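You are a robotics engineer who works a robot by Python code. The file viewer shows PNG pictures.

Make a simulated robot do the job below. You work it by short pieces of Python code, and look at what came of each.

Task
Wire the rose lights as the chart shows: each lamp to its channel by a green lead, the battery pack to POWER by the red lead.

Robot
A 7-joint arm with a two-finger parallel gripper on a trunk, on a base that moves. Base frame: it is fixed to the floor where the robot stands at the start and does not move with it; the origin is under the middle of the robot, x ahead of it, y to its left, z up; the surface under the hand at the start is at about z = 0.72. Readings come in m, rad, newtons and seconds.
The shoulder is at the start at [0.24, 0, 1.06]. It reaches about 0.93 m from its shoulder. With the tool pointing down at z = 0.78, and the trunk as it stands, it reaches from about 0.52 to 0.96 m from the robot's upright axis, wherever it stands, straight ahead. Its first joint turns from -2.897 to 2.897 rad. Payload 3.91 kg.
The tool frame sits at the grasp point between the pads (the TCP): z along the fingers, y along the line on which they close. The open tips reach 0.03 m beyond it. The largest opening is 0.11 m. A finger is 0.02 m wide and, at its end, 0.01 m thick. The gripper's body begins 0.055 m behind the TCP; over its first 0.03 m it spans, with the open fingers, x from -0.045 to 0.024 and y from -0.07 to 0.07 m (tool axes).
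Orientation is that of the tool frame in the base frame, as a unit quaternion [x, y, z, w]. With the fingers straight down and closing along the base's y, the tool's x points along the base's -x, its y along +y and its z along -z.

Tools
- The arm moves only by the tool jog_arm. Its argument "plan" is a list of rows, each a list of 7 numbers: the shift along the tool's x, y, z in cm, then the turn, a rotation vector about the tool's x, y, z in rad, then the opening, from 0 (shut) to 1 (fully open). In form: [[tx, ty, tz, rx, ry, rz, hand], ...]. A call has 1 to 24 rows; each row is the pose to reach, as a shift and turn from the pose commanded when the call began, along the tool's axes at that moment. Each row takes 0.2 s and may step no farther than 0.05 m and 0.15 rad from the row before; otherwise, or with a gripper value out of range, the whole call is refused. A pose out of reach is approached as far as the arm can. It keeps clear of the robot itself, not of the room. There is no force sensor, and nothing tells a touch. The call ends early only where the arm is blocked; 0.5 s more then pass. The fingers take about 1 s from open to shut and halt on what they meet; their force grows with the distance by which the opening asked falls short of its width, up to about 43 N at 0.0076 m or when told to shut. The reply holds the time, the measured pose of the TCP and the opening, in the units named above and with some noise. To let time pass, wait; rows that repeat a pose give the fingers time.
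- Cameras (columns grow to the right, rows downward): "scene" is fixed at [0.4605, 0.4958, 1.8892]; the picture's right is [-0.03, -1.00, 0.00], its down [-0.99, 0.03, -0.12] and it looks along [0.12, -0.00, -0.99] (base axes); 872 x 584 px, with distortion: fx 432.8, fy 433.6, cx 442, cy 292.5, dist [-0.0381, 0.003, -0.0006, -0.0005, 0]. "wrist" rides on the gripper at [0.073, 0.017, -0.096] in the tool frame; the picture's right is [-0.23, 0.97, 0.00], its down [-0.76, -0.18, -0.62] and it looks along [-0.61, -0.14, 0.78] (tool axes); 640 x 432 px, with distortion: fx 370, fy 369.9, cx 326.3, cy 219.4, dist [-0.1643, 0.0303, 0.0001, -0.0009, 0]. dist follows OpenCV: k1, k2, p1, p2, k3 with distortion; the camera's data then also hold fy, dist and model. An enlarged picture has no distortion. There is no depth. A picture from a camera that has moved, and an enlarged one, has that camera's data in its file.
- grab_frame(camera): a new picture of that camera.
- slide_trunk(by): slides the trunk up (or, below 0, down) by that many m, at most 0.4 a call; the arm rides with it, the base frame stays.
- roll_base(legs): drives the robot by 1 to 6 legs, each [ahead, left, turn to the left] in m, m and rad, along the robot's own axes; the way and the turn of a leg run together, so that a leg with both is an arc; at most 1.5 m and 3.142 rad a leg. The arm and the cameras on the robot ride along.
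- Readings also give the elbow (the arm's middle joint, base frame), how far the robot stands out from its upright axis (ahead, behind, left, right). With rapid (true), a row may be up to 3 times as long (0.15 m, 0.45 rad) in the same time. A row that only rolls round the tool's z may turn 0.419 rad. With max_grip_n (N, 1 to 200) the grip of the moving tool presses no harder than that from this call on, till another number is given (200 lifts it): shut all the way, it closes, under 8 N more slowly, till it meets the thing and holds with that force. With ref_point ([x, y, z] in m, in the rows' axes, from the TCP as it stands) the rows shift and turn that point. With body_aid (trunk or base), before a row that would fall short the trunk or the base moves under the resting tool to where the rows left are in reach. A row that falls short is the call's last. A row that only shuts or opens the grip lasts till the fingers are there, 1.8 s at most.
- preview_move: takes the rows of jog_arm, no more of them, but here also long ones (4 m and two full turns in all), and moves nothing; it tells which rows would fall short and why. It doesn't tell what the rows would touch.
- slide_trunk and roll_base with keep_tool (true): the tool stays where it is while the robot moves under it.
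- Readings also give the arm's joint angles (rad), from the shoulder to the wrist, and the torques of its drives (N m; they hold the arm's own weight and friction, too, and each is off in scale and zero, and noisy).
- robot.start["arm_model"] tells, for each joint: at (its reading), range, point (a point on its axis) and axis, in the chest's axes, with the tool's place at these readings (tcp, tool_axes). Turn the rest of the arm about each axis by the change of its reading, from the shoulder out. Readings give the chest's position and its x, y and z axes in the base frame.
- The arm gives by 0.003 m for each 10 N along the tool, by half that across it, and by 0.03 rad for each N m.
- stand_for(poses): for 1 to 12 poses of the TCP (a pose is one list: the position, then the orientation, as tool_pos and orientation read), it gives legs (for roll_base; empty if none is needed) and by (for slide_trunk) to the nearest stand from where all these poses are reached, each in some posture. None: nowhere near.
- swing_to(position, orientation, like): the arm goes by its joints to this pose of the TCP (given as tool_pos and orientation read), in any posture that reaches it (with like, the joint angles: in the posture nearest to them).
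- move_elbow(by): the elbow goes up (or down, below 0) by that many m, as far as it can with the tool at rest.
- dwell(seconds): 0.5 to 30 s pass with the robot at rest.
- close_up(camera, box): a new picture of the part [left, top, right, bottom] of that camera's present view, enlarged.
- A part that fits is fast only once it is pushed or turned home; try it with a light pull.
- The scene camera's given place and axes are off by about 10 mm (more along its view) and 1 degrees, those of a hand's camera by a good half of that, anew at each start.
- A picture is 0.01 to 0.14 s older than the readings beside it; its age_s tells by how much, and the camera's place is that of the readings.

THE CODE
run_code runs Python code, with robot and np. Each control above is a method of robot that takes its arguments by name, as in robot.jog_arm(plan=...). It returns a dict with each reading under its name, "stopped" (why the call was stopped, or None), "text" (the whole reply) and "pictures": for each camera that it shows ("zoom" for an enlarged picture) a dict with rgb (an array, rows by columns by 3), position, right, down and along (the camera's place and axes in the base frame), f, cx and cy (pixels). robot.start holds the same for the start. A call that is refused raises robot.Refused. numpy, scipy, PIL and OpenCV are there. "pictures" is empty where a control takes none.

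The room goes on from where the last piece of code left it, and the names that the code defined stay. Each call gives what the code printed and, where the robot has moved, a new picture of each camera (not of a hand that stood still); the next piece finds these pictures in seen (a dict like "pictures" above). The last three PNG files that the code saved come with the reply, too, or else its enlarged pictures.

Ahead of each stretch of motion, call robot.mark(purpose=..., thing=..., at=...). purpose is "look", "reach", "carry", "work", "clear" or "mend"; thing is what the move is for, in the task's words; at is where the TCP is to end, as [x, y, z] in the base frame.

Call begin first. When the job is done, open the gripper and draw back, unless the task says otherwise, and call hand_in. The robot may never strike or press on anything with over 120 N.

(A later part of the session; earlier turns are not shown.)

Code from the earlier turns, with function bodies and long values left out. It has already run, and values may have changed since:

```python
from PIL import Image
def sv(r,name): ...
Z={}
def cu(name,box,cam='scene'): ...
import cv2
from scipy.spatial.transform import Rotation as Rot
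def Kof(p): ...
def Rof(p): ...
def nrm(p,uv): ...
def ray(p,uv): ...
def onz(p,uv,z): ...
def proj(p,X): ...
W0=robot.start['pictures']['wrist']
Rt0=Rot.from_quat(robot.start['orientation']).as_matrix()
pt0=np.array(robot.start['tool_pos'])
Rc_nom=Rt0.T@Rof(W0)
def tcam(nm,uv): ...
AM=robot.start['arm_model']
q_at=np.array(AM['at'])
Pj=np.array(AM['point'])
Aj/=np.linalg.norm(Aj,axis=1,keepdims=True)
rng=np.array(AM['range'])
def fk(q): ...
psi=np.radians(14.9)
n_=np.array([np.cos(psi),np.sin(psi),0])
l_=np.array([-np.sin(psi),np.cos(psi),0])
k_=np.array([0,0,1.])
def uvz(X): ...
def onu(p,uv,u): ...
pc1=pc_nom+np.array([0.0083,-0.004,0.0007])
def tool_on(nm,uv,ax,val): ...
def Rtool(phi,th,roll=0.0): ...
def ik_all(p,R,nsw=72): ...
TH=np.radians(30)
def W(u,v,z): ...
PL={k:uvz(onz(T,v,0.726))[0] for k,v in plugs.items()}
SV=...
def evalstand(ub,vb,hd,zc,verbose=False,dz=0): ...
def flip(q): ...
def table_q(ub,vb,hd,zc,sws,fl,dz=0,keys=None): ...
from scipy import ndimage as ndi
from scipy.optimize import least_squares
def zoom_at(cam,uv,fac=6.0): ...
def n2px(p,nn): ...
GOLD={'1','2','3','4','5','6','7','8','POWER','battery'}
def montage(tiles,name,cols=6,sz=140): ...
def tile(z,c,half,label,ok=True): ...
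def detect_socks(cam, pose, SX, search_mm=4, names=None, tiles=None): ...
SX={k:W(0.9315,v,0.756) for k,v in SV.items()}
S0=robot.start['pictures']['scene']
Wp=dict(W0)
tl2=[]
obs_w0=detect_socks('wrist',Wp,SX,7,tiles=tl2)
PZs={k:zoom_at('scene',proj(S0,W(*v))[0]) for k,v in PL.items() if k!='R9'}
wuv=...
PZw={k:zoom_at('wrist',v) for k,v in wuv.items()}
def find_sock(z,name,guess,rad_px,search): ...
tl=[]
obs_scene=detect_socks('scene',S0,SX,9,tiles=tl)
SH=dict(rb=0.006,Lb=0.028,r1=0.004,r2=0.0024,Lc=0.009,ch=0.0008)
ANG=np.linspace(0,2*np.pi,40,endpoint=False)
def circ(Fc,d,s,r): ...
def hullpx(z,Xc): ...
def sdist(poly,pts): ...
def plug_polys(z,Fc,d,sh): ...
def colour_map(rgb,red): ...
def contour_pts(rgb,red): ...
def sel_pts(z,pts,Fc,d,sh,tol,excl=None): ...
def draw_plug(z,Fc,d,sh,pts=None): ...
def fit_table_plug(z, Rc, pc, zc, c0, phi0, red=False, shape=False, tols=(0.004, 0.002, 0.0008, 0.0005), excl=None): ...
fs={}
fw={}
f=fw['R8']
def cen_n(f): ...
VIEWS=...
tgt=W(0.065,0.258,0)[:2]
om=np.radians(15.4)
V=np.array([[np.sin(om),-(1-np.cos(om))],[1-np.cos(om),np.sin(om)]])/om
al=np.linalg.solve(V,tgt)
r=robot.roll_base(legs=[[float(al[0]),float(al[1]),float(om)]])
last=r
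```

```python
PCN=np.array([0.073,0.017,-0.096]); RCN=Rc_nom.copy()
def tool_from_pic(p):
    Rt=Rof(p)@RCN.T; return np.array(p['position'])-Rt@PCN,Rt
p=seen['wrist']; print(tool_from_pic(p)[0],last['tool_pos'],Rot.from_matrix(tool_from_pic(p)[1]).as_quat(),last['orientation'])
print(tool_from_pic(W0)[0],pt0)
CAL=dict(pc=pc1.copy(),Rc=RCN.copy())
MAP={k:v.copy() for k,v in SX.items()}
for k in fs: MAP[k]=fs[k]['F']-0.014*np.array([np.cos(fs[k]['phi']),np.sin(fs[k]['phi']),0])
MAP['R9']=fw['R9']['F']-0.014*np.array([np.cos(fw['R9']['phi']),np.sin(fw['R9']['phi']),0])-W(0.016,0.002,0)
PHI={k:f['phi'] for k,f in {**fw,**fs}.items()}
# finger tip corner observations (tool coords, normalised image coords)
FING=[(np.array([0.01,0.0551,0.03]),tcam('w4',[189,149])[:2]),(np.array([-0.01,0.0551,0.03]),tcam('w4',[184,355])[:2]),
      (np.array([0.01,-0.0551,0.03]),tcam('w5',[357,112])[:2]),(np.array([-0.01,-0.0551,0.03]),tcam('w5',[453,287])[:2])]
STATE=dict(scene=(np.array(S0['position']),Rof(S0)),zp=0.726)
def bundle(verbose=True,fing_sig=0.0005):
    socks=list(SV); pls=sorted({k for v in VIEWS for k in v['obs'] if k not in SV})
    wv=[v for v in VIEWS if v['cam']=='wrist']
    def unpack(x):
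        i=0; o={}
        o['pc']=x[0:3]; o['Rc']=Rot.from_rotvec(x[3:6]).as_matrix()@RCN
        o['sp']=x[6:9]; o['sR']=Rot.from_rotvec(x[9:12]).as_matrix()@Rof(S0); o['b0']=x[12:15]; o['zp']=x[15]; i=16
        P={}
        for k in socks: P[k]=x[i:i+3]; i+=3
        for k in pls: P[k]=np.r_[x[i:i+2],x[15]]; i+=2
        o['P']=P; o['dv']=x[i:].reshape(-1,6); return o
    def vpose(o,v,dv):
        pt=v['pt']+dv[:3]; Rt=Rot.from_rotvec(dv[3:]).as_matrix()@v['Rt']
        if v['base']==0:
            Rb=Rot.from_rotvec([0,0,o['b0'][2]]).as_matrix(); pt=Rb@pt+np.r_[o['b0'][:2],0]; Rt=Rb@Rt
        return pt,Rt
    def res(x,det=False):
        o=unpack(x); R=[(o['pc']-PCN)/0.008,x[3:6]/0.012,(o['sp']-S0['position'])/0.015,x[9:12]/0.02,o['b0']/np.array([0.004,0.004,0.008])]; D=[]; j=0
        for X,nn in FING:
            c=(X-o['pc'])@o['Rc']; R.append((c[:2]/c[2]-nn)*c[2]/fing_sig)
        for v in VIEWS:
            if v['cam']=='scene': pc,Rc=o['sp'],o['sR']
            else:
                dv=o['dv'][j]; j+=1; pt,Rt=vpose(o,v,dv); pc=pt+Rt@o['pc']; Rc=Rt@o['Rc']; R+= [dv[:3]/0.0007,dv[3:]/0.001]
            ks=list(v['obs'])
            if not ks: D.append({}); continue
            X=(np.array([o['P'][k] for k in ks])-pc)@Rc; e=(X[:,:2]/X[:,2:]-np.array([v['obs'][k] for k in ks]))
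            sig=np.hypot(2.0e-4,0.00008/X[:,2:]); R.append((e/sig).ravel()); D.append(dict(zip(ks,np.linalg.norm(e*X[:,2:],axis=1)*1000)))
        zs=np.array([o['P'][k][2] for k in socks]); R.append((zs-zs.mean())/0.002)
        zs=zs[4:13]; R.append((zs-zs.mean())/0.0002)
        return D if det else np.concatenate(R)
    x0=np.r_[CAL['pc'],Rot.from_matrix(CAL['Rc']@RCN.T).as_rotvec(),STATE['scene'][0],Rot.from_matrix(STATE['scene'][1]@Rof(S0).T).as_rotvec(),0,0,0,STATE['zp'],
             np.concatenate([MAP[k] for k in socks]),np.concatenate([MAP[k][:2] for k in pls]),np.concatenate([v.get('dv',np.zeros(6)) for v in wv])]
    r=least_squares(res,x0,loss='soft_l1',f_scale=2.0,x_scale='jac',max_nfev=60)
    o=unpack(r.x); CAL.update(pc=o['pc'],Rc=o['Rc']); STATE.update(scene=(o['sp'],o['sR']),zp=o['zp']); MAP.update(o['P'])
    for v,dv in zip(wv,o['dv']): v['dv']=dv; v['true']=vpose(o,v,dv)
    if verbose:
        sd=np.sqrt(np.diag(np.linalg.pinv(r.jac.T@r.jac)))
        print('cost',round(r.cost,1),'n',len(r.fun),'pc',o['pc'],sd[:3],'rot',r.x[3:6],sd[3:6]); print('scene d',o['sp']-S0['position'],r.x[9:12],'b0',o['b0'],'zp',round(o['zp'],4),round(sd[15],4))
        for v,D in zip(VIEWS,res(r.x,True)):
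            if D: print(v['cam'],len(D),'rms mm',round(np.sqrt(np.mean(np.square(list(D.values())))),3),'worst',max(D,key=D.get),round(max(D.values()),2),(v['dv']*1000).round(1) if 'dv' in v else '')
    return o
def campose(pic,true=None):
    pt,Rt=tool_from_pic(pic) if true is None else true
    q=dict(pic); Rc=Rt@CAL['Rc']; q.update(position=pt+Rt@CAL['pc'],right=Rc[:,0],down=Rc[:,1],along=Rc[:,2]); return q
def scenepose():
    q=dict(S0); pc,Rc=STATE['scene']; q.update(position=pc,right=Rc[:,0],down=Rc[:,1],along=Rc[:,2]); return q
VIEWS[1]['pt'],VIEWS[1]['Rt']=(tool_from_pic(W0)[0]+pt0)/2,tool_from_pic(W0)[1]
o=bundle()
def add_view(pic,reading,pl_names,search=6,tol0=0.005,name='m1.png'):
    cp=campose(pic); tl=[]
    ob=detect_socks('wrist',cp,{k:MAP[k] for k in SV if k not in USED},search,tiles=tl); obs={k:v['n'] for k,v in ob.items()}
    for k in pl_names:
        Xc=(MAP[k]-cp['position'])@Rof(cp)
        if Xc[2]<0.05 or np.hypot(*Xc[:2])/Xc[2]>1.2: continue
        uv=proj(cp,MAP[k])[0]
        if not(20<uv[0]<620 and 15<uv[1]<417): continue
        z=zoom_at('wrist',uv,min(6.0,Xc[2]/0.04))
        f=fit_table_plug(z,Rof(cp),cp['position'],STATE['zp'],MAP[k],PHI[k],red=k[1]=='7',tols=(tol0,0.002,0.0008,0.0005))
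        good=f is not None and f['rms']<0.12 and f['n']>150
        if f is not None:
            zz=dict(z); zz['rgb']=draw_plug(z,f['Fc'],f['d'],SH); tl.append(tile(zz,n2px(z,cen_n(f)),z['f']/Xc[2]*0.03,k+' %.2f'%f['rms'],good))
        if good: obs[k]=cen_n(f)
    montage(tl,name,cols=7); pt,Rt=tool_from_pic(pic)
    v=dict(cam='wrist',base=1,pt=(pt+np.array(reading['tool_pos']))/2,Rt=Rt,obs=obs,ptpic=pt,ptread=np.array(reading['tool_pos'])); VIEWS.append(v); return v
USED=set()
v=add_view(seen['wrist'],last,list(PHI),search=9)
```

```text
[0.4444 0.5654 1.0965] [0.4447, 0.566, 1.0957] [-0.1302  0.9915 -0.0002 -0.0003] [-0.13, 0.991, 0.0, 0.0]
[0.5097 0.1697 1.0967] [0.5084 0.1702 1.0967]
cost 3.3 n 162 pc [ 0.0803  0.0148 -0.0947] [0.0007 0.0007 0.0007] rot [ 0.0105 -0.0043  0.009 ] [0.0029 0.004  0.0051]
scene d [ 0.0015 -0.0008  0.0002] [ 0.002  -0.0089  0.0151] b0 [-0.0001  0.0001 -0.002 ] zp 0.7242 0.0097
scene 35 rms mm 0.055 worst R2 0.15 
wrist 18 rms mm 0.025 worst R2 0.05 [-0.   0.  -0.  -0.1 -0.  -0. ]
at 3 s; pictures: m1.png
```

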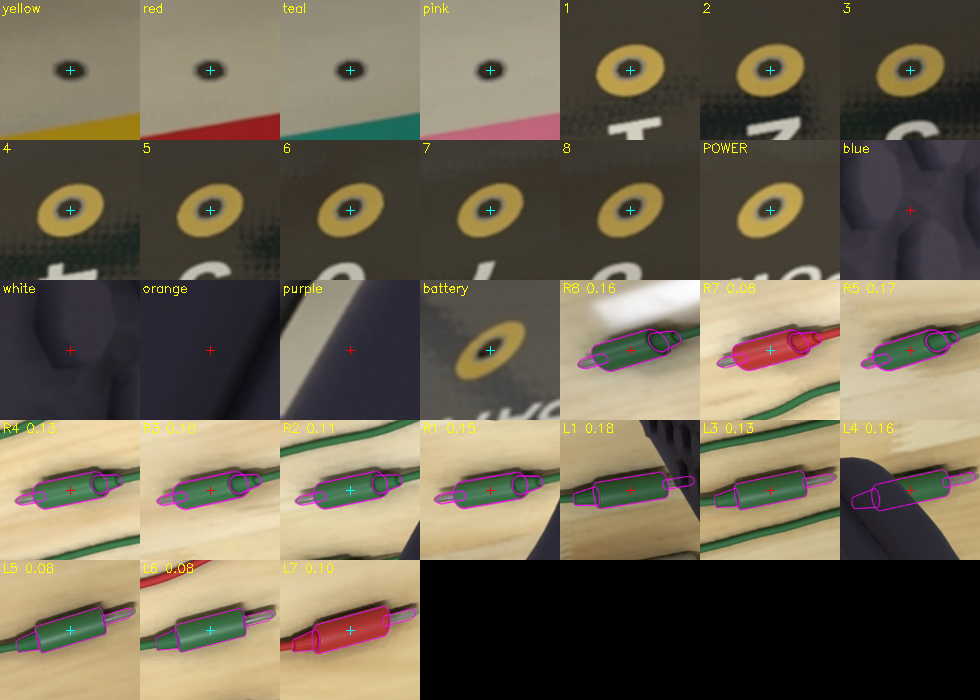

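```python
import inspect
def add_view(pic,reading,pl_names,search=6,tol0=0.005,name='m1.png'):
    cp=campose(pic); tl=[]
    ob=detect_socks('wrist',cp,{k:MAP[k] for k in SV if k not in USED},search,tiles=tl); obs={k:v['n'] for k,v in ob.items()}; fits={}
    for k in pl_names:
        Xc=(MAP[k]-cp['position'])@Rof(cp)
        if Xc[2]<0.05 or np.hypot(*Xc[:2])/Xc[2]>1.2: continue
        uv=proj(cp,MAP[k])[0]
        if not(20<uv[0]<620 and 15<uv[1]<417): continue
        z=zoom_at('wrist',uv,min(6.0,Xc[2]/0.04))
        f=fit_table_plug(z,Rof(cp),cp['position'],STATE['zp'],MAP[k],PHI[k],red=k[1]=='7',tols=(tol0,0.002,0.0008,0.0005))
        good=False
        if f is not None:
            b,c=plug_polys(z,f['Fc'],f['d'],SH); msk=np.zeros(z['rgb'].shape[:2],np.uint8); cv2.fillConvexPoly(msk,b.astype(np.int32),1)
            cov=(colour_map(z['rgb'],k[1]=='7')[msk>0]>0).mean() if msk.any() else 0; good=f['rms']<0.2 and cov>0.9
            zz=dict(z); zz['rgb']=draw_plug(z,f['Fc'],f['d'],SH); tl.append(tile(zz,n2px(z,cen_n(f)),z['f']/Xc[2]*0.03,k+' %.2f %.2f'%(f['rms'],cov),good))
        if good: obs[k]=cen_n(f); fits[k]=f
    montage(tl,name,cols=7); pt,Rt=tool_from_pic(pic)
    v=dict(cam='wrist',base=1,pt=(pt+np.array(reading['tool_pos']))/2,Rt=Rt,obs=obs,ptpic=pt,ptread=np.array(reading['tool_pos']),fits=fits); VIEWS.append(v); return v
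VIEWS.pop(); v=add_view(seen['wrist'],last,list(PHI),search=9); print(list(v['obs'])); o=bundle()
robot.mark(purpose='reach',thing='green lead (trunk up to working height)',at=[0.4447,0.566,1.186])
r=robot.slide_trunk(by=0.09); print(r['text']); last=r
pic=robot.grab_frame(camera='wrist')['pictures']['wrist']
v=add_view(pic,last,list(PHI)); print(list(v['obs'])); o=bundle()
for k in SV: print(k,uvz(MAP[k])[0])
```

```text
['yellow', 'red', 'teal', 'pink', '1', '2', '3', '4', '5', '6', '7', '8', 'POWER', 'battery', 'R8', 'R7', 'R5', 'R4', 'R2', 'R1', 'L3', 'L5', 'L6']
cost 7.1 n 214 pc [ 0.0799  0.0152 -0.0949] [0.0005 0.0005 0.0006] rot [ 0.0128 -0.0013  0.0109] [0.0012 0.0016 0.0045]
scene d [ 0.003   0.0053 -0.0055] [-0.0032 -0.0063  0.0176] b0 [ 0.001  -0.0005  0.003 ] zp 0.7248 0.0048
scene 35 rms mm 0.089 worst R1 0.18 
wrist 18 rms mm 0.041 worst R2 0.08 [ 0.  -0.  -0.2  0.1  0.2  0.1]
wrist 23 rms mm 0.047 worst R5 0.09 [-0.   0.   0.3 -0.1 -0.2 -0.1]
clock: 4.6
tool_pos: [0.4439, 0.5647, 1.1862]
orientation: [-0.13, 0.991, 0.0, 0.0]
width: 0.1102
joint angles: [0.565, 1.799, -0.951, 2.166, -1.004, 1.918, -1.363]
joint torques: [-0.42, 12.55, 7.18, -3.37, 0.1, 0.04, 0.02]
elbow: [0.5696, 0.2581, 1.2505]
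trunk travel left (down, up): [-0.665, 0.017]
robot x, y, heading: [-0.0062, 0.2691, 0.26]
stands out: [0.618, 0.34, 0.34, 0.34]
chest position: [0.1311, 0.3055, 1.1499]
chest axes: [[0.9662, 0.2577, -0.0002], [-0.2577, 0.9662, 0.0], [0.0002, 0.0, 1.0]]
['yellow', 'red', 'teal', 'pink', '1', '2', '3', '4', '5', '6', '7', '8', 'POWER', 'battery', 'R9', 'R8', 'R7', 'R6', 'R5', 'R4', 'R3', 'R2', 'R1', 'L1', 'L3', 'L4', 'L5', 'L6']
cost 12.0 n 276 pc [ 0.08    0.0151 -0.0949] [0.0005 0.0005 0.0006] rot [ 0.0123 -0.0014  0.0103] [0.001  0.0014 0.0045]
scene d [ 0.0019  0.0047 -0.0066] [-0.0032 -0.0071  0.0172] b0 [ 0.0003 -0.      0.0018] zp 0.7254 0.0037
scene 35 rms mm 0.09 worst R1 0.2 
wrist 18 rms mm 0.051 worst R2 0.1 [ 0.  -0.  -0.3 -0.2  0.1  0. ]
wrist 23 rms mm 0.057 worst R5 0.1 [-0.2 -0.7  0.2 -0.3 -0.6 -1.2]
wrist 28 rms mm 0.05 worst R1 0.1 [0.2 0.7 0.1 0.5 0.5 1.1]
yellow [0.9331 0.6091 0.7583]
red [0.9341 0.5553 0.7586]
teal [0.9354 0.5014 0.7585]
pink [0.9365 0.4475 0.7587]
1 [0.9383 0.3948 0.7586]
2 [0.9389 0.3649 0.7587]
3 [0.9396 0.3349 0.7587]
4 [0.9403 0.305  0.7586]
5 [0.9411 0.2749 0.7586]
6 [0.9418 0.2452 0.7587]
7 [0.9423 0.2153 0.7587]
8 [0.9431 0.1852 0.7587]
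POWER [0.9442 0.1373 0.7587]
blue [0.9452 0.0724 0.7586]
white [0.9465 0.0186 0.7587]
orange [ 0.9478 -0.0353  0.7586]
purple [ 0.9489 -0.0889  0.7588]
battery [ 0.9508 -0.1539  0.7588]
at 5 s; pictures: scene, wrist, m1.png
```

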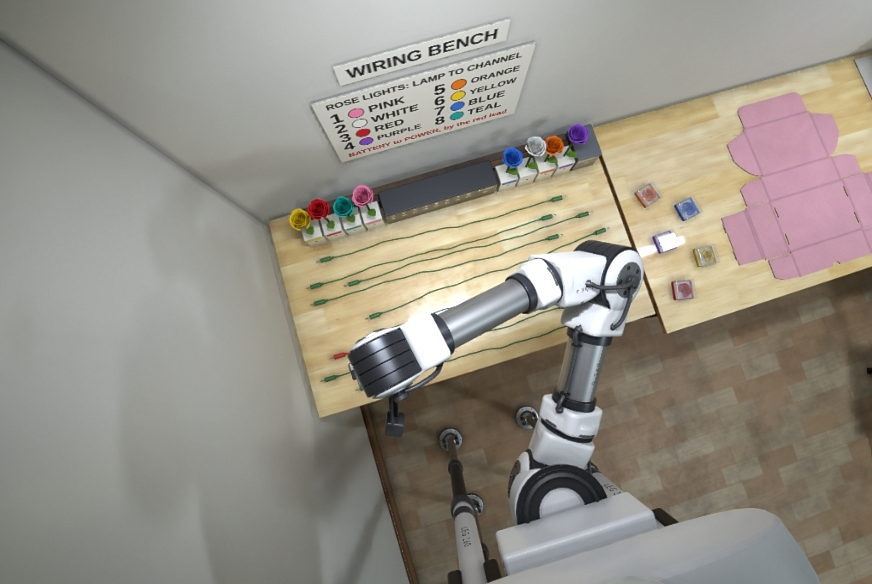

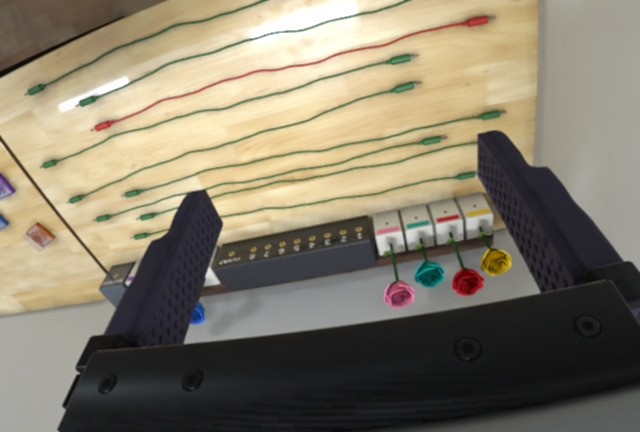

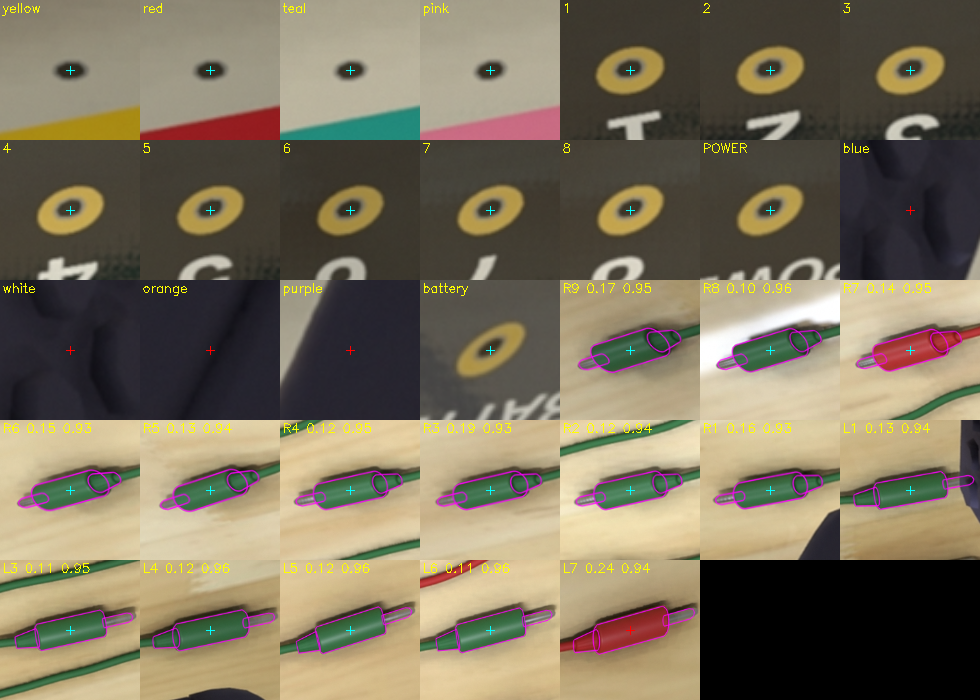

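```python
def reframe():
    global psi,n_,l_,UF
    A=np.array([MAP[k] for k in SV]); d=np.linalg.svd(A[:,:2]-A[:,:2].mean(0))[2][0]; d*=np.sign(d[1])
    psi=np.arctan2(-d[0],d[1]); n_=np.array([np.cos(psi),np.sin(psi),0]); l_=np.array([-np.sin(psi),np.cos(psi),0]); UF=float((A@n_).mean())
reframe(); print(np.degrees(psi),UF)
for k in PHI: print(k,uvz(MAP[k])[0],end='; ')
ZT=lambda: STATE['zp']-0.00575
def boxpts(x,y,z,n=3): return np.array(np.meshgrid(np.linspace(*x,n),np.linspace(*y,n),np.linspace(*z,n))).reshape(3,-1).T
def grip_pts(w):
    F=[]
    for s in (1,-1):
        F+=[boxpts((-0.01,0.01),(s*w/2,s*(w/2+0.0085)),(0.003,0.03)),boxpts((-0.012,0.012),(s*w/2,s*(w/2+0.014)),(-0.055,0.001))]
    B=[boxpts((-0.024,0.024),(-0.055,0.055),(-0.12,-0.055),4),boxpts((-0.046,-0.024),(-0.022,0.022),(-0.115,-0.055))]
    a=np.linspace(0,2*np.pi,12,endpoint=False)
    for z in (-0.125,-0.16,-0.2,-0.24): B.append(np.c_[0.052*np.cos(a),0.052*np.sin(a),np.full(12,z)])
    C=boxpts((0.06,0.108),(-0.008,0.04),(-0.128,-0.08))
    return np.vstack(F),np.vstack(B),C
def clearance(p,R,w):
    F,B,C=[uvz(X@R.T+p) for X in grip_pts(w)]; zt=ZT()
    def face(X): return np.min(np.maximum(UF-X[:,0],X[:,2]-(zt+0.24)))
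    return dict(f_table=F[:,2].min()-zt,b_table=min(B[:,2].min(),C[:,2].min())-zt,f_face=face(F),b_face=min(face(B),face(C)),wall=1.03-max(F[:,0].max(),B[:,0].max(),C[:,0].max()),left=0.705-max(F[:,1].max(),B[:,1].max(),C[:,1].max()))
def minclear(ps,Rs,ws):
    cs=[clearance(p,R,w) for p,R,w in zip(ps,Rs,ws)]; return {k:round(min(c[k] for c in cs)*1000,1) for k in cs[0]}
def chest(r): return np.array(r['chest position']),np.array(r['chest axes']).T
cpos,cR=chest(last)
R=Rtool(psi-np.pi/2,TH); u1=uvz(MAP['R1'])[0]
ph=W(u1[0]-0.06,u1[1]+0.03,ZT()+0.15)
sols=ik_all(cR.T@(ph-cpos),cR.T@R,36); q0=np.array(last['joint angles'])
for sw in (1.05,1.22,1.4,1.57):
    qg=flip(min(sols,key=lambda s:abs(s[0]-sw))[1]); ps=[];Rs=[]
    for t in np.linspace(0,1,21):
        p,Rr,_,_=fk(q0+(qg-q0)*t); ps.append(cR@p+cpos); Rs.append(cR@Rr)
    ps=np.array(ps); e=(ps[-1]-ps[0])/np.linalg.norm(ps[-1]-ps[0]); dev=np.linalg.norm((ps-ps[0])-np.outer((ps-ps[0])@e,e),axis=1).max()
    print('\n',sw,qg.round(2),minclear(ps,Rs,[0.11]*21),'dev',dev)
print(uvz(ps)[::2])
```

```text
16.216746568341335 0.9468964850867331
R9 [ 0.5406 -0.089   0.7254]; R8 [ 0.5914 -0.006   0.7254]; R7 [ 0.6398 -0.0051  0.7254]; R6 [ 0.6714 -0.1632  0.7254]; R5 [ 0.758  -0.1627  0.7254]; R4 [ 0.7797 -0.0314  0.7254]; R3 [ 0.8164 -0.133   0.7254]; R2 [ 0.8382 -0.033   0.7254]; R1 [ 0.8808 -0.0772  0.7254]; L1 [0.9008 0.5832 0.7254]; L2 [0.8387 0.6278 0.7254]; L3 [0.816  0.5278 0.7254]; L4 [0.7919 0.6293 0.7254]; L5 [0.7148 0.4967 0.7254]; L6 [0.6709 0.4978 0.7254]; L7 [0.6398 0.6159 0.7254]; L8 [0.5894 0.6551 0.7254]; L9 [0.541  0.5721 0.7254]; 
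 1.05 [ 1.03  1.79 -2.08  1.58  1.32 -1.33  2.16] {'f_table': np.float64(119.1), 'b_table': np.float64(165.3), 'f_face': np.float64(-50.5), 'b_face': np.float64(6.6), 'wall': np.float64(-25.5), 'left': np.float64(115.6)} dev 0.3344709563640855

 1.22 [ 1.09  1.68 -1.95  1.58  1.21 -1.44  2.12] {'f_table': np.float64(119.1), 'b_table': np.float64(165.3), 'f_face': np.float64(-45.9), 'b_face': np.float64(9.5), 'wall': np.float64(-31.4), 'left': np.float64(121.2)} dev 0.3423082891934011

 1.4 [ 1.13  1.56 -1.82  1.58  1.09 -1.56  2.07] {'f_table': np.float64(119.1), 'b_table': np.float64(165.3), 'f_face': np.float64(-43.9), 'b_face': np.float64(11.9), 'wall': np.float64(-34.2), 'left': np.float64(123.2)} dev 0.35052044252762293

 1.57 [ 1.15  1.44 -1.7   1.58  0.96 -1.66  2.01] {'f_table': np.float64(119.0), 'b_table': np.float64(165.3), 'f_face': np.float64(-37.3), 'b_face': np.float64(17.3), 'wall': np.float64(-33.9), 'left': np.float64(125.4)} dev 0.35883764829684855
[[ 0.5837  0.4186  1.187 ]
 [ 0.5693  0.469   1.1899]
 [ 0.5854  0.5133  1.2244]
 [ 0.6464  0.5362  1.2707]
 [ 0.7474  0.5216  1.3028]
 [ 0.8654  0.4614  1.2979]
 [ 0.9665  0.3599  1.2459]
 [ 1.0194  0.235   1.1536]
 [ 1.0071  0.1116  1.0421]
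 [ 0.9333  0.0132  0.9393]
 [ 0.8207 -0.0472  0.8697]]
at 5 s; pictures: none, as the robot has not moved
```

```python
def fk_batch(Q):
    N=len(Q); R=np.tile(np.eye(3),(N,1,1)); t=np.zeros((N,3)); el=None
    for i in range(7):
        p=R@Pj[i]+t; a=R@Aj[i]
        if i==3: el=p
        Ri=Rot.from_rotvec(a*(Q[:,i:i+1]-q_at[i])).as_matrix(); R=Ri@R; t=np.einsum('nij,nj->ni',Ri,t-p)+p
    return (R@np.array(AM['tcp'])+t)@cR.T+cpos, cR@(R@np.array(AM['tool_axes']).T), el@cR.T+cpos
GP=np.vstack(grip_pts(0.11))[::3]
def seg(qa,qb):
    Q=qa+np.outer(np.linspace(0,1,15),qb-qa); ps,Rs,el=fk_batch(Q)
    e=ps[-1]-ps[0]; L=np.linalg.norm(e); e/=L; s=np.clip((ps-ps[0])@e,0,L); dev=np.linalg.norm(ps-ps[0]-np.outer(s,e),axis=1).max()
    X=uvz((np.einsum('nij,kj->nki',Rs,GP)+ps[:,None]).reshape(-1,3))
    clr=min(np.min(np.maximum(UF-X[:,0],X[:,2]-0.96)),1.03-X[:,0].max(),0.705-X[:,1].max(),X[:,2].min()-0.77,X[:,0].min()-0.36)
    rot=sum(Rot.from_matrix(Rs[i+1]@Rs[i].T).magnitude() for i in range(14))
    return dev,clr,np.linalg.norm(np.diff(ps,axis=0),axis=1).sum(),rot,min(ps[0,2],ps[-1,2])-ps[:,2].min(),ps
ph=W(u1[0]-0.08,u1[1]+0.04,ZT()+0.14)
qg=flip(min(ik_all(cR.T@(ph-cpos),cR.T@R,36),key=lambda s:abs(s[0]-1.3))[1]); print(qg)
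def cost(qm):
    a=seg(q0,qm); b=seg(qm,qg)
    pen=sum(max(0,x) for x in (a[0]-0.16,b[0]-0.16,0.055-a[1],0.055-b[1],a[4]-0.02,b[4]-0.02))+np.maximum(0,np.maximum(rng[:,0]+0.12-qm,qm-rng[:,1]+0.12)).sum()+max(0,qm[5]+0.45)
    return a[2]+b[2]+0.1*(a[3]+b[3])+0.05*(np.linalg.norm(qm-q0)+np.linalg.norm(qg-qm))+20*pen
from scipy.optimize import minimize
best=None; rs=np.random.RandomState(0)
for it in range(6):
    x0=q0+(qg-q0)*rs.uniform(0.5,0.85)+rs.randn(7)*0.25
    m=minimize(cost,x0,method='Nelder-Mead',options=dict(maxfev=900,xatol=1e-2,fatol=1e-3))
    print(round(m.fun,3),m.x.round(2))
    if best is None or m.fun<best.fun: best=m
qm=best.x; a=seg(q0,qm); b=seg(qm,qg); print(a[:5],b[:5]); print(uvz(a[5])[::2]); print(uvz(b[5])[::2])
pm,Rm,em=[x[0] for x in fk_batch(qm[None])]; print(uvz(Rm.T),uvz(em))
```

```text
[ 1.1202  1.6771 -1.9631  1.6647  1.185  -1.449   2.1785]
1.904 [ 1.63  1.92 -2.11  2.44  0.19 -0.45  2.63]
9.999 [ 1.76  1.95 -1.68  2.28  0.73 -0.06 -2.87]
9.293 [ 2.24  1.78 -1.65  2.45 -0.15 -0.09 -1.77]
1.779 [ 1.79  1.52 -1.99  2.45 -0.19 -0.57  0.95]
9.772 [ 1.64  1.72 -2.15  2.07 -0.3  -0.06 -2.2 ]
1.797 [ 1.75  1.51 -2.    2.45 -0.29 -0.62  0.08]
(np.float64(0.09659983788024977), np.float64(0.11427086401151532), np.float64(0.5237431085393205), 5.026922625008114, np.float64(0.0)) (np.float64(0.011319597539271059), np.float64(0.07152852957902034), np.float64(0.21974636466100467), 2.246139490510589, np.float64(0.0069143475550236255))
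[[0.5837 0.4186 1.187 ]
 [0.5796 0.4313 1.1444]
 [0.59   0.442  1.1231]
 [0.6247 0.4389 1.1153]
 [0.6797 0.4064 1.107 ]
 [0.7359 0.3348 1.0841]
 [0.7651 0.2295 1.0379]
 [0.7434 0.1128 0.9697]]
[[ 0.7434  0.1128  0.9697]
 [ 0.7688  0.0695  0.9353]
 [ 0.7866  0.03    0.9049]
 [ 0.7974 -0.0032  0.8805]
 [ 0.8025 -0.028   0.8635]
 [ 0.8036 -0.0427  0.8543]
 [ 0.8024 -0.0459  0.8531]
 [ 0.8007 -0.0372  0.8597]]
[[-0.1681 -0.585  -0.7934]
 [-0.2381  0.8051 -0.5432]
 [ 0.9566  0.0976 -0.2746]] [[ 0.2567 -0.1017  1.1184]]
at 5 s; pictures: none, as the robot has not moved
```

```python
def L(x): return [float(a) for a in x]
Rg=Rtool(psi-np.pi/2,TH)
robot.mark(purpose='reach',thing='green lead 1, right plug',at=L(ph))
r=robot.swing_to(position=L(pm),orientation=L(Rot.from_matrix(Rm).as_quat()),like=L(qm)); print(r['text'])
if r['stopped'] is None and np.abs(np.array(r['joint angles'])-qm).max()<0.35:
    r=robot.swing_to(position=L(ph),orientation=L(Rot.from_quat(Rot.from_matrix(Rg).as_quat()).as_quat()),like=L(qg)); print(r['text']); CMD=[ph.copy(),Rg.copy(),1.0]
last=r
```

```text
clock: 8.3
tool_pos: [0.6822, 0.3165, 0.9697]
orientation: [-0.376, 0.705, -0.063, 0.598]
width: 0.1102
joint angles: [1.803, 1.497, -1.979, 2.447, -0.154, -0.559, 0.901]
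joint torques: [-0.66, 11.49, 8.06, 3.13, -0.54, -0.04, 0.04]
elbow: [0.27, -0.0248, 1.1103]
trunk travel left (down, up): [-0.665, 0.017]
robot x, y, heading: [-0.0062, 0.2691, 0.26]
stands out: [0.722, 0.34, 0.34, 0.428]
chest position: [0.1309, 0.3055, 1.1503]
chest axes: [[0.9662, 0.2578, 0.0], [-0.2578, 0.9662, 0.0], [0.0, 0.0, 1.0]]
clock: 11.0
tool_pos: [0.78, 0.1884, 0.8586]
orientation: [0.58, 0.772, -0.157, 0.205]
width: 0.1102
joint angles: [1.145, 1.607, -1.899, 1.663, 1.122, -1.515, 2.15]
joint torques: [-0.59, 17.32, 8.63, -0.03, -0.42, -0.33, 0.12]
elbow: [0.4852, 0.074, 1.1538]
trunk travel left (down, up): [-0.665, 0.017]
robot x, y, heading: [-0.0062, 0.2691, 0.26]
stands out: [0.806, 0.34, 0.34, 0.384]
chest position: [0.132, 0.3068, 1.1517]
chest axes: [[0.9662, 0.2577, -0.0001], [-0.2577, 0.9662, 0.0], [0.0001, 0.0, 1.0]]
at 11 s; pictures: scene, wrist
```

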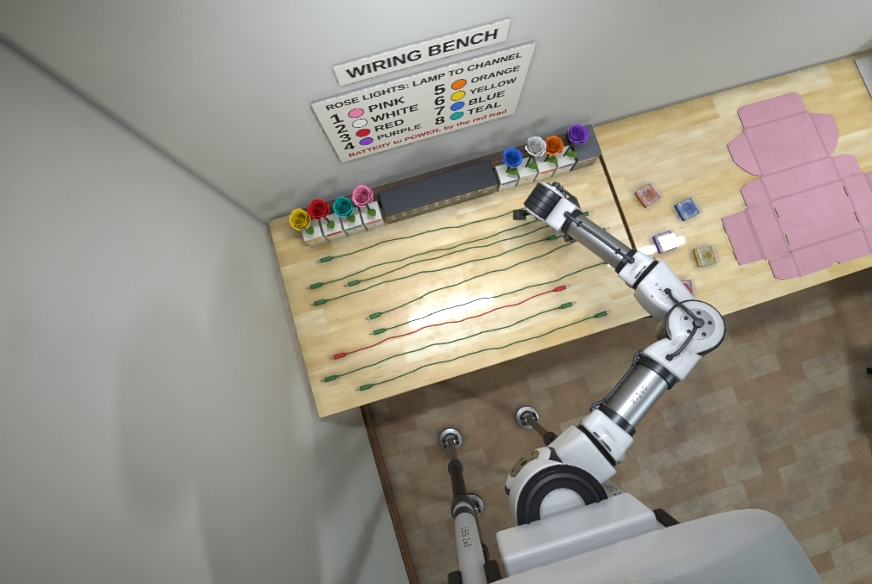

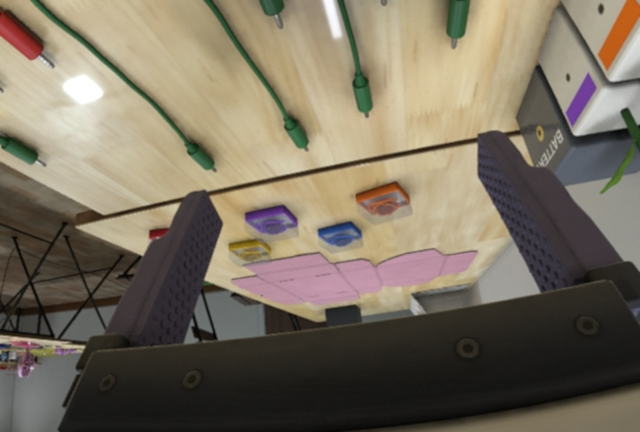

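```python
v=add_view(seen['wrist'],last,[k for k in PHI if k[0]=='R']); print(list(v['obs'])); o=bundle(); reframe()
print('cmd',CMD[0],'true',v['true'][0],v['ptpic'],v['ptread'],'rot err',Rot.from_matrix(CMD[1].T@v['true'][1]).as_rotvec())
print(np.degrees(psi),UF,uvz(MAP['R1']),uvz(MAP['1']),uvz(MAP['2']),uvz(MAP['8']))
for X,nn in FING:
    r_=CAL['Rc']@np.r_[nn,1]; t=(X[1]-CAL['pc'][1])/r_[1]; t2=(0.03-CAL['pc'][2])/r_[2]; print(X,CAL['pc']+t2*r_)
```

```text
['purple', 'battery', 'R5', 'R3']
cost 13.9 n 290 pc [ 0.0803  0.0153 -0.0952] [0.0004 0.0003 0.0006] rot [ 0.0127 -0.002   0.0116] [0.0009 0.0012 0.002 ]
scene d [ 0.0006  0.0041 -0.0044] [-0.0032 -0.0083  0.0154] b0 [-0.0003 -0.001   0.001 ] zp 0.7245 0.001
scene 35 rms mm 0.091 worst R1 0.18 
wrist 18 rms mm 0.058 worst R2 0.12 [-0.  -0.  -0.2 -0.1  0.   0. ]
wrist 23 rms mm 0.059 worst battery 0.11 [-0.2 -1.   0.2 -0.2 -0.5 -1.7]
wrist 28 rms mm 0.05 worst R1 0.09 [0.2 0.4 0.3 0.5 0.6 0.5]
wrist 4 rms mm 0.035 worst R5 0.06 [ 0.   0.4 -0.2 -0.2  0.5  0.4]
cmd [0.7793 0.188  0.8596] true [0.7796 0.1877 0.8593] [0.7793 0.1861 0.8606] [0.78   0.1884 0.8586] rot err [0.0033 0.001  0.0018]
16.1153459386084 0.9473056791122869 [[ 0.8811 -0.0781  0.7245]] [[0.9475 0.3736 0.7579]] [[0.9474 0.3436 0.7579]] [[0.9476 0.1633 0.7579]]
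[0.01   0.0551 0.03  ] [0.0099 0.0553 0.03  ]
[-0.01    0.0551  0.03  ] [-0.0098  0.0552  0.03  ]
[ 0.01   -0.0551  0.03  ] [ 0.0097 -0.0554  0.03  ]
[-0.01   -0.0551  0.03  ] [-0.0095 -0.0553  0.03  ]
at 11 s; pictures: m1.png
```

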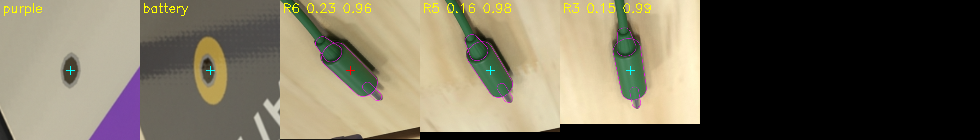

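```python
from scipy.special import comb
def bez(P,t):
    P=np.array(P); n=len(P)-1; B=np.array([comb(n,i)*t**i*(1-t)**(n-i) for i in range(n+1)]).T; return B@P
def sstep(t,a,b): x=np.clip((t-a)/(b-a),0,1); return x*x*(3-2*x)
def rslerp(Ra,Rb,s): rv=Rot.from_matrix(Rb@Ra.T).as_rotvec(); return Rot.from_rotvec(np.outer(s,rv)).as_matrix()@Ra
def curve(ctrl,Rb,rot=(0,1),hand=None,hand_t=(0,0.6),acc=0.45,dec=0.3,vmax=0.046,start=None,Nmax=24):
    p0,Ra,h0=CMD if start is None else start
    t=np.linspace(0,1,601); P=bez([p0]+list(ctrl),t); ang=Rot.from_matrix(Rb@Ra.T).magnitude()
    x=np.clip((t-rot[0])/(rot[1]-rot[0]),0,1); s=0.5*x+0.5*x*x*(3-2*x)
    ds=np.maximum(np.linalg.norm(np.diff(P,axis=0),axis=1)/vmax,np.diff(s)*ang/0.142); S=np.r_[0,np.cumsum(ds)]
    for N in range(1,60):
        i=np.arange(N); vv=np.minimum(1,np.minimum((i+1)*acc,(N-i)*dec))
        if vv.sum()>=S[-1]: break
    tt=np.interp(np.cumsum(vv)/vv.sum()*S[-1],S,t); tt[-1]=1
    ps=bez([p0]+list(ctrl),tt); Rs=rslerp(Ra,Rb,np.interp(tt,t,s))
    hs=np.full(N,h0) if hand is None else h0+(hand-h0)*np.clip(((i+1)/N-hand_t[0])/(hand_t[1]-hand_t[0]),0,1)
    return [(p,R,float(h)) for p,R,h in zip(ps,Rs,hs)]
def rows_of(path):
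    p0,R0,_=CMD
    return [L(np.r_[R0.T@(p-p0)*100,Rot.from_matrix(R0.T@R).as_rotvec(),h]) for p,R,h in path]
def check(path,wmin=0.0115):
    full=[tuple(CMD)]+list(path)
    return minclear([x[0] for x in full[1:]],[x[1] for x in full[1:]],[max(wmin,x[2]*0.11) for x in full[:-1]])
LOG=[]
def go(path,**kw):
    global last
    for i in range(0,len(path),24):
        part=path[i:i+24]; r=robot.jog_arm(plan=rows_of(part),**kw); last=r
        if r['stopped'] is not None: print('STOPPED',r['text']); raise RuntimeError('stopped')
        CMD[:]=[part[-1][0].copy(),part[-1][1].copy(),part[-1][2]]
    LOG.append((CMD[0].copy(),CMD[1].copy(),r))
    print('t',r['clock'],'rows',len(path),'err mm',((np.array(r['tool_pos'])-CMD[0])*1000).round(1),'w',r['width'],'q',np.round(r['joint angles'],2),'tau',r['joint torques'],'trunk',r['trunk travel left (down, up)'][1])
    return r
def grasp_pose(Fp,phi,roll=0.0,low=0.0008,margin=0.003,th=None):
    th=TH if th is None else th
    R=Rtool(phi,th,roll); f=np.array([np.cos(phi),np.sin(phi),0]); up=Rot.from_rotvec(f*roll).apply(k_)
    corner=Fp-f*(margin+0.02*np.cos(th))-up*(0.00575-low)
    return corner-R@np.array([0.01,0,0.03]),R
def hd(phi): return np.array([np.cos(phi),np.sin(phi),0])
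def scene_plug(k,c0=None,phi0=None,tol0=0.004,save=None):
    sp=scenepose(); c0=MAP[k] if c0 is None else c0; phi0=PHI[k] if phi0 is None else phi0
    z=zoom_at('scene',proj(sp,c0)[0]); f=fit_table_plug(z,Rof(sp),sp['position'],STATE['zp'],c0,phi0,red=k[1]=='7',tols=(tol0,0.002,0.0008,0.0005))
    if save: Image.fromarray(draw_plug(z,f['Fc'],f['d'],SH) if f else np.asarray(z['rgb'])).save(save)
    return f
sp=scenepose()
for k,z in PZs.items():
    f=fit_table_plug(z,Rof(sp),sp['position'],STATE['zp'],MAP[k],PHI[k],red=k[1]=='7'); PHI[k]=f['phi']
F1=MAP['R1']+0.014*hd(PHI['R1']); pg,Rg=grasp_pose(F1,PHI['R1']); print(np.degrees(PHI['R1']-psi),clearance(pg,Rg,0.02))
pre=pg+k_*0.02
path=curve([CMD[0]+W(0.01,-0.005,-0.04),pre+W(-0.01,0,0.04),pre],Rg,hand=0.02/0.11,hand_t=(0,0.45),vmax=0.02)
print(len(path),check(path))
print(robot.preview_move(plan=rows_of(path))['text'])
robot.mark(purpose='reach',thing='green lead 1, right plug',at=L(pre))
go(path)
```

```text
-91.68608158403232 {'f_table': np.float64(0.0008000000000000229), 'b_table': np.float64(0.047062794416288356), 'f_face': np.float64(0.040730050311885924), 'b_face': np.float64(0.008481433517120385), 'wall': np.float64(0.0911757544048335), 'left': np.float64(0.6055017621014299)}
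9 {'f_table': np.float64(20.8), 'b_table': np.float64(67.1), 'f_face': np.float64(40.7), 'b_face': np.float64(8.5), 'wall': np.float64(91.2), 'left': np.float64(576.9)}
every row is in reach
t 13.1 rows 9 err mm [-0.1  0.4  1. ] w 0.0205 q [ 0.9   1.44 -1.95  1.13  1.09 -1.35  2.  ] tau [0.15, 20.02, 7.12, -0.33, -0.6, -0.17, 0.11] trunk 0.017
at 13 s; pictures: scene, wrist
```

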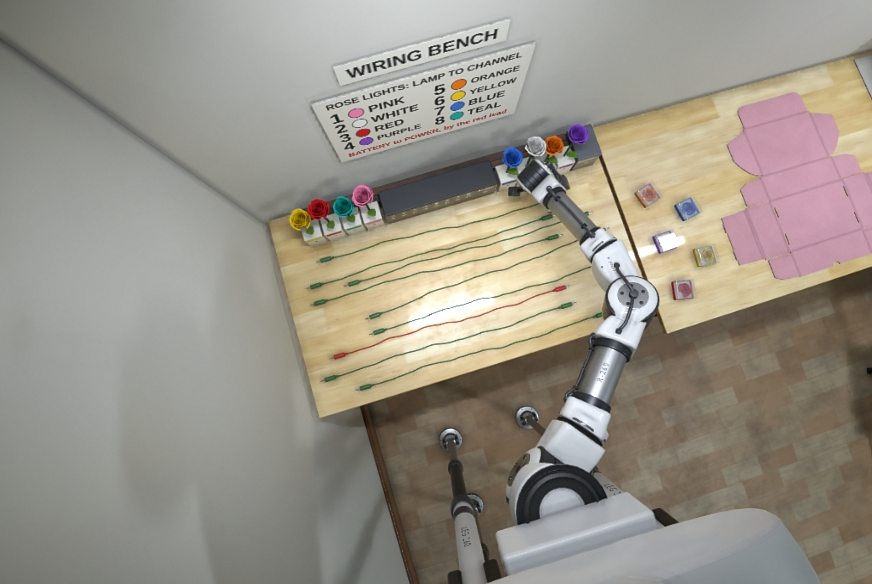

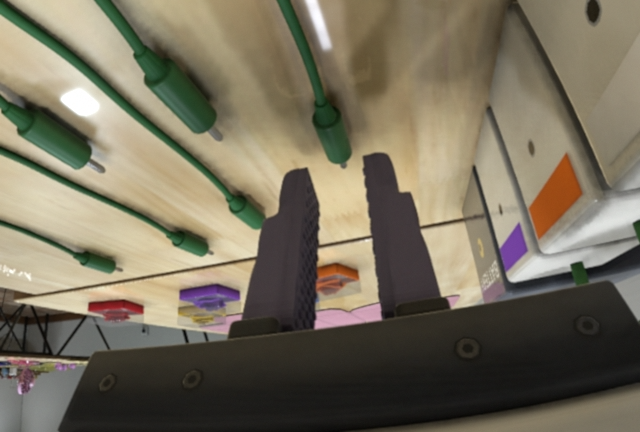

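```python
v=add_view(seen['wrist'],last,['R1','R2','R4','R5','R6']); print(list(v['obs']),{k:round(f['rms'],3) for k,f in v['fits'].items()}); o=bundle(); reframe()
print('cmd',CMD[0],'true-cmd',(v['true'][0]-CMD[0])*1000,'rot err',Rot.from_matrix(CMD[1].T@v['true'][1]).as_rotvec())
cp=campose(seen['wrist'],v['true'])
z=zoom_at('wrist',[335,150],4); 
f=fit_table_plug(z,Rof(cp),cp['position'],STATE['zp'],MAP['R1'],PHI['R1'],shape=True); print(f['F'],MAP['R1']+0.014*hd(PHI['R1']),np.degrees(f['phi']-PHI['R1']),f['sh'],f['rms'])
im=draw_plug(z,f['Fc'],f['d'],f['sh'])
for sx in (1,-1):
    for sy in (1,-1):
        c=(np.array([0.01*sx,sy*0.01025,0.03])-CAL['pc'])@CAL['Rc']; cv2.circle(im,tuple(n2px(z,c/c[2]).astype(int)),3,(255,255,0),1)
Image.fromarray(im).save('p8.png')
```

```text
['orange', 'purple', 'battery', 'R2', 'R4', 'R5'] {'R2': 0.162, 'R4': 0.11, 'R5': 0.155}
cost 15.0 n 308 pc [ 0.0804  0.0153 -0.0952] [0.0004 0.0003 0.0006] rot [ 0.0129 -0.0026  0.0117] [0.0008 0.0008 0.0017]
scene d [-0.0003  0.0039 -0.0042] [-0.0032 -0.0091  0.0154] b0 [-0.0003 -0.0011  0.001 ] zp 0.7246 0.0007
scene 35 rms mm 0.094 worst R2 0.19 
wrist 18 rms mm 0.063 worst R4 0.12 [-0.  -0.  -0.2 -0.1  0.1  0. ]
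wrist 23 rms mm 0.06 worst R1 0.1 [-0.2 -1.   0.2 -0.2 -0.2 -1.6]
wrist 28 rms mm 0.052 worst R1 0.09 [0.2 0.4 0.3 0.6 0.8 0.6]
wrist 4 rms mm 0.03 worst R5 0.05 [ 0.2  0.3 -0.1 -0.1  0.4  0.3]
wrist 6 rms mm 0.024 worst R2 0.04 [-0.2  0.2 -0.2 -0.5  0.2 -0.2]
cmd [0.865  0.1818 0.7705] true-cmd [ 0.2904 -0.3501  0.139 ] rot err [0.0011 0.0008 0.0017]
[0.8718 0.1552 0.7246] [0.8719 0.1558 0.7246] -0.6997991472236665 {'rb': np.float64(0.005425665783763165), 'Lb': np.float64(0.021623643771991625), 'r1': np.float64(0.0014754782900204045), 'r2': np.float64(0.004133782391280529), 'Lc': 0.009, 'ch': 0.0008} 0.18722616805405
at 13 s; pictures: m1.png, p8.png
```

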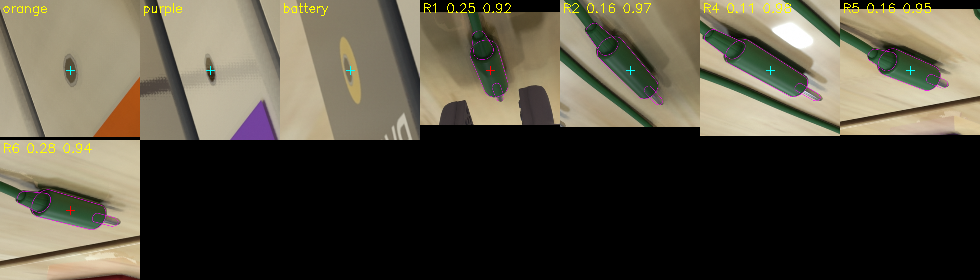

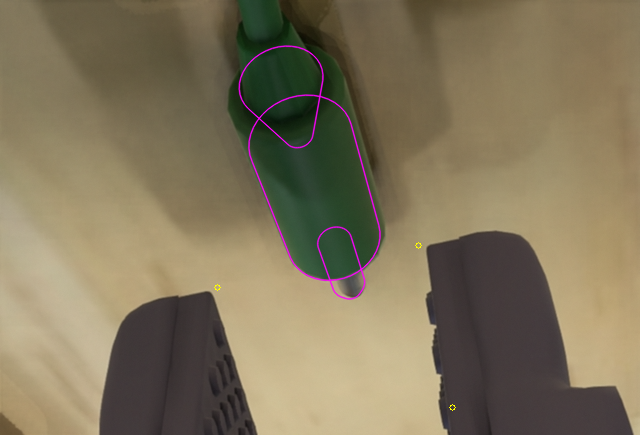

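```python
zf=zoom_at('wrist',[335,175],6); Image.fromarray(np.asarray(zf['rgb'])).save('f1.png')
im=np.asarray(z['rgb']).astype(int)
for y in (110,180,240):
    print(y,[(x,tuple(im[y,x].tolist())) for x in range(220,400,12)])
g=ndi.gaussian_filter(im.astype(float),(0.7,0.7,0)); s=(g[...,1]-g[...,0])
Image.fromarray(np.clip(128+s*6,0,255).astype(np.uint8)).save('g.png')
crop=lambda zz,c,h=30: cv2.resize(np.asarray(zz['rgb'])[c[1]-h:c[1]+h,c[0]-h:c[0]+h],(360,360),interpolation=cv2.INTER_CUBIC)
Image.fromarray(np.hstack([crop(Z['w4'],(189,149)),crop(Z['w5'],(357,112))])).save('c.png')
```

```text
110 [(220, (99, 92, 73)), (232, (37, 59, 29)), (244, (18, 31, 12)), (256, (16, 38, 18)), (268, (22, 48, 27)), (280, (29, 53, 35)), (292, (24, 45, 28)), (304, (11, 28, 12)), (316, (16, 33, 13)), (328, (38, 57, 29)), (340, (46, 65, 36)), (352, (77, 84, 54)), (364, (82, 70, 47)), (376, (111, 94, 66)), (388, (112, 97, 69))]
180 [(220, (119, 109, 82)), (232, (120, 110, 82)), (244, (110, 99, 76)), (256, (97, 99, 74)), (268, (54, 80, 55)), (280, (37, 62, 39)), (292, (33, 58, 38)), (304, (47, 68, 52)), (316, (42, 65, 45)), (328, (37, 61, 37)), (340, (40, 64, 37)), (352, (46, 66, 39)), (364, (59, 73, 45)), (376, (85, 75, 56)), (388, (110, 97, 71))]
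240 [(220, (159, 143, 107)), (232, (161, 145, 108)), (244, (162, 145, 107)), (256, (167, 148, 111)), (268, (159, 142, 106)), (280, (153, 139, 105)), (292, (61, 91, 61)), (304, (56, 85, 61)), (316, (44, 75, 50)), (328, (50, 79, 56)), (340, (43, 74, 47)), (352, (40, 70, 41)), (364, (45, 70, 41)), (376, (56, 75, 46)), (388, (150, 134, 100))]
at 13 s; pictures: f1.png, g.png, c.png
```

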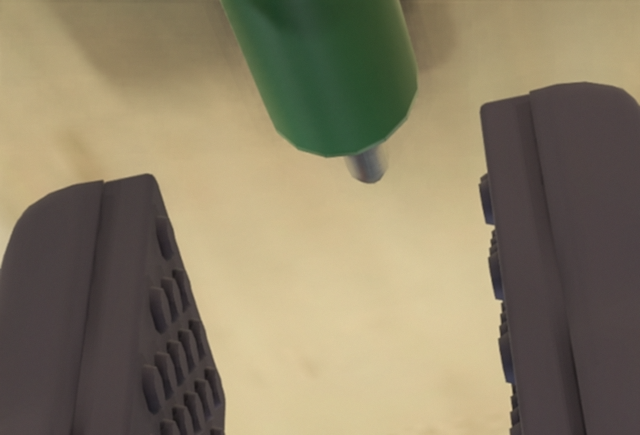

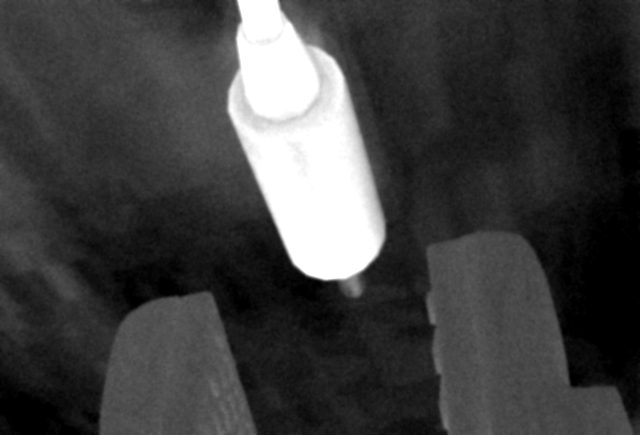

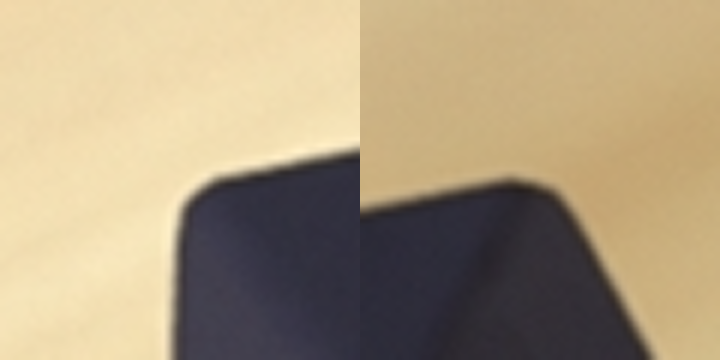

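```python
def colour_map(rgb,red):
    im=ndi.gaussian_filter(np.asarray(rgb).astype(float),(0.7,0.7,0))
    if red: return (im[...,0]-1.55*im[...,1]-8)
    return im[...,1]-im[...,0]-5
# depth of the near pad corners from their shift between the two openings
a1=np.r_[tcam('w4',[189,149.5])[:2],1]; b1=np.r_[tcam('w5',[358.3,110.7])[:2],1]; a2=nrm(zf,[480,104])[0]; b2=nrm(zf,[154,172])[0]
def rs_(x):
    out=[]
    for nn,s,w in ((a1,1,0.1102),(b1,-1,0.1102),(a2,1,0.0205),(b2,-1,0.0205)):
        c=(np.array([x[0],x[3]+s*(w/2+x[2]),x[1]])-CAL['pc'])@CAL['Rc']; out+=list((c[:2]/c[2]-nn[:2])*c[2]*1000)
    return out
r=least_squares(rs_,[0.01,0.03,0.001,0]); print(r.x*1000,r.fun)
dy=r.x[2]
FING=[(np.array([0.01,0.0551+dy,0.03]),a1[:2]),(np.array([-0.01,0.0551+dy,0.03]),tcam('w4',[184,355])[:2]),(np.array([0.01,-0.0551-dy,0.03]),b1[:2]),(np.array([-0.01,-0.0551-dy,0.03]),tcam('w5',[453,287])[:2]),
      (np.array([0.01,0.01025+dy,0.03]),a2[:2]),(np.array([0.01,-0.01025-dy,0.03]),b2[:2])]
VIEWS.pop(); v=add_view(seen['wrist'],last,['R1','R2','R4','R5','R6']); print({k:round(f['rms'],3) for k,f in v['fits'].items()}); o=bundle(fing_sig=0.0007); reframe()
r=least_squares(rs_,[0.01,0.03,0.001,0]); print(r.x*1000,r.fun)
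print('true-cmd',(v['true'][0]-CMD[0])*1000,'rot err',Rot.from_matrix(CMD[1].T@v['true'][1]).as_rotvec())
cp=campose(seen['wrist'],v['true'])
f=fit_table_plug(z,Rof(cp),cp['position'],STATE['zp'],MAP['R1'],PHI['R1'],shape=True); print(f['F'],MAP['R1']+0.014*hd(PHI['R1']),np.degrees(f['phi']-PHI['R1']),f['sh'],f['rms'])
Image.fromarray(draw_plug(z,f['Fc'],f['d'],f['sh'])).save('p8.png')
print(uvz(MAP['1'])-uvz(MAP['8']))
```

```text
[ 9.0407 31.3935  0.7859 -0.1416] [ 0.0207  0.0148  0.0138 -0.0293 -0.0163  0.0108 -0.0182  0.0038]
{'R1': 0.186, 'R2': 0.198, 'R5': 0.173, 'R6': 0.157}
cost 14.3 n 314 pc [ 0.0812  0.0153 -0.0965] [0.0004 0.0003 0.0007] rot [ 0.0122 -0.0023  0.0101] [0.0007 0.0009 0.0017]
scene d [ 0.0003  0.0041 -0.0029] [-0.0028 -0.008   0.0172] b0 [ 0.0004 -0.0011  0.0015] zp 0.7255 0.0008
scene 35 rms mm 0.087 worst 6 0.16 
wrist 18 rms mm 0.067 worst R2 0.14 [ 0.  -0.  -0.5 -0.2  0.1  0.1]
wrist 23 rms mm 0.07 worst battery 0.17 [-0.2 -0.6  0.1 -0.3 -0.5 -1.3]
wrist 28 rms mm 0.05 worst R1 0.09 [0.1 0.7 0.2 0.4 0.6 1. ]
wrist 4 rms mm 0.039 worst R3 0.05 [ 0.3  0.   0.  -0.   0.1  0.2]
wrist 7 rms mm 0.042 worst R5 0.06 [-0.2 -0.   0.1 -0.2 -0.1 -0.1]
[ 9.8077 30.1393  0.7848  0.032 ] [ 0.0191  0.0768 -0.0144 -0.0852  0.0006  0.0194 -0.0054 -0.011 ]
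true-cmd [ 0.2568 -0.6311  0.4255] rot err [0.0007 0.0011 0.0018]
[0.8718 0.1568 0.7255] [0.8717 0.1571 0.7255] -0.1778519523126146 {'rb': np.float64(0.005818685482210714), 'Lb': np.float64(0.029013304624489023), 'r1': np.float64(0.0041940763665574725), 'r2': np.float64(0.002462030536577362), 'Lc': 0.009, 'ch': 0.0008} 0.06398167280244753
[[-0.0001  0.2104 -0.0001]]
at 13 s; pictures: m1.png, p8.png
```

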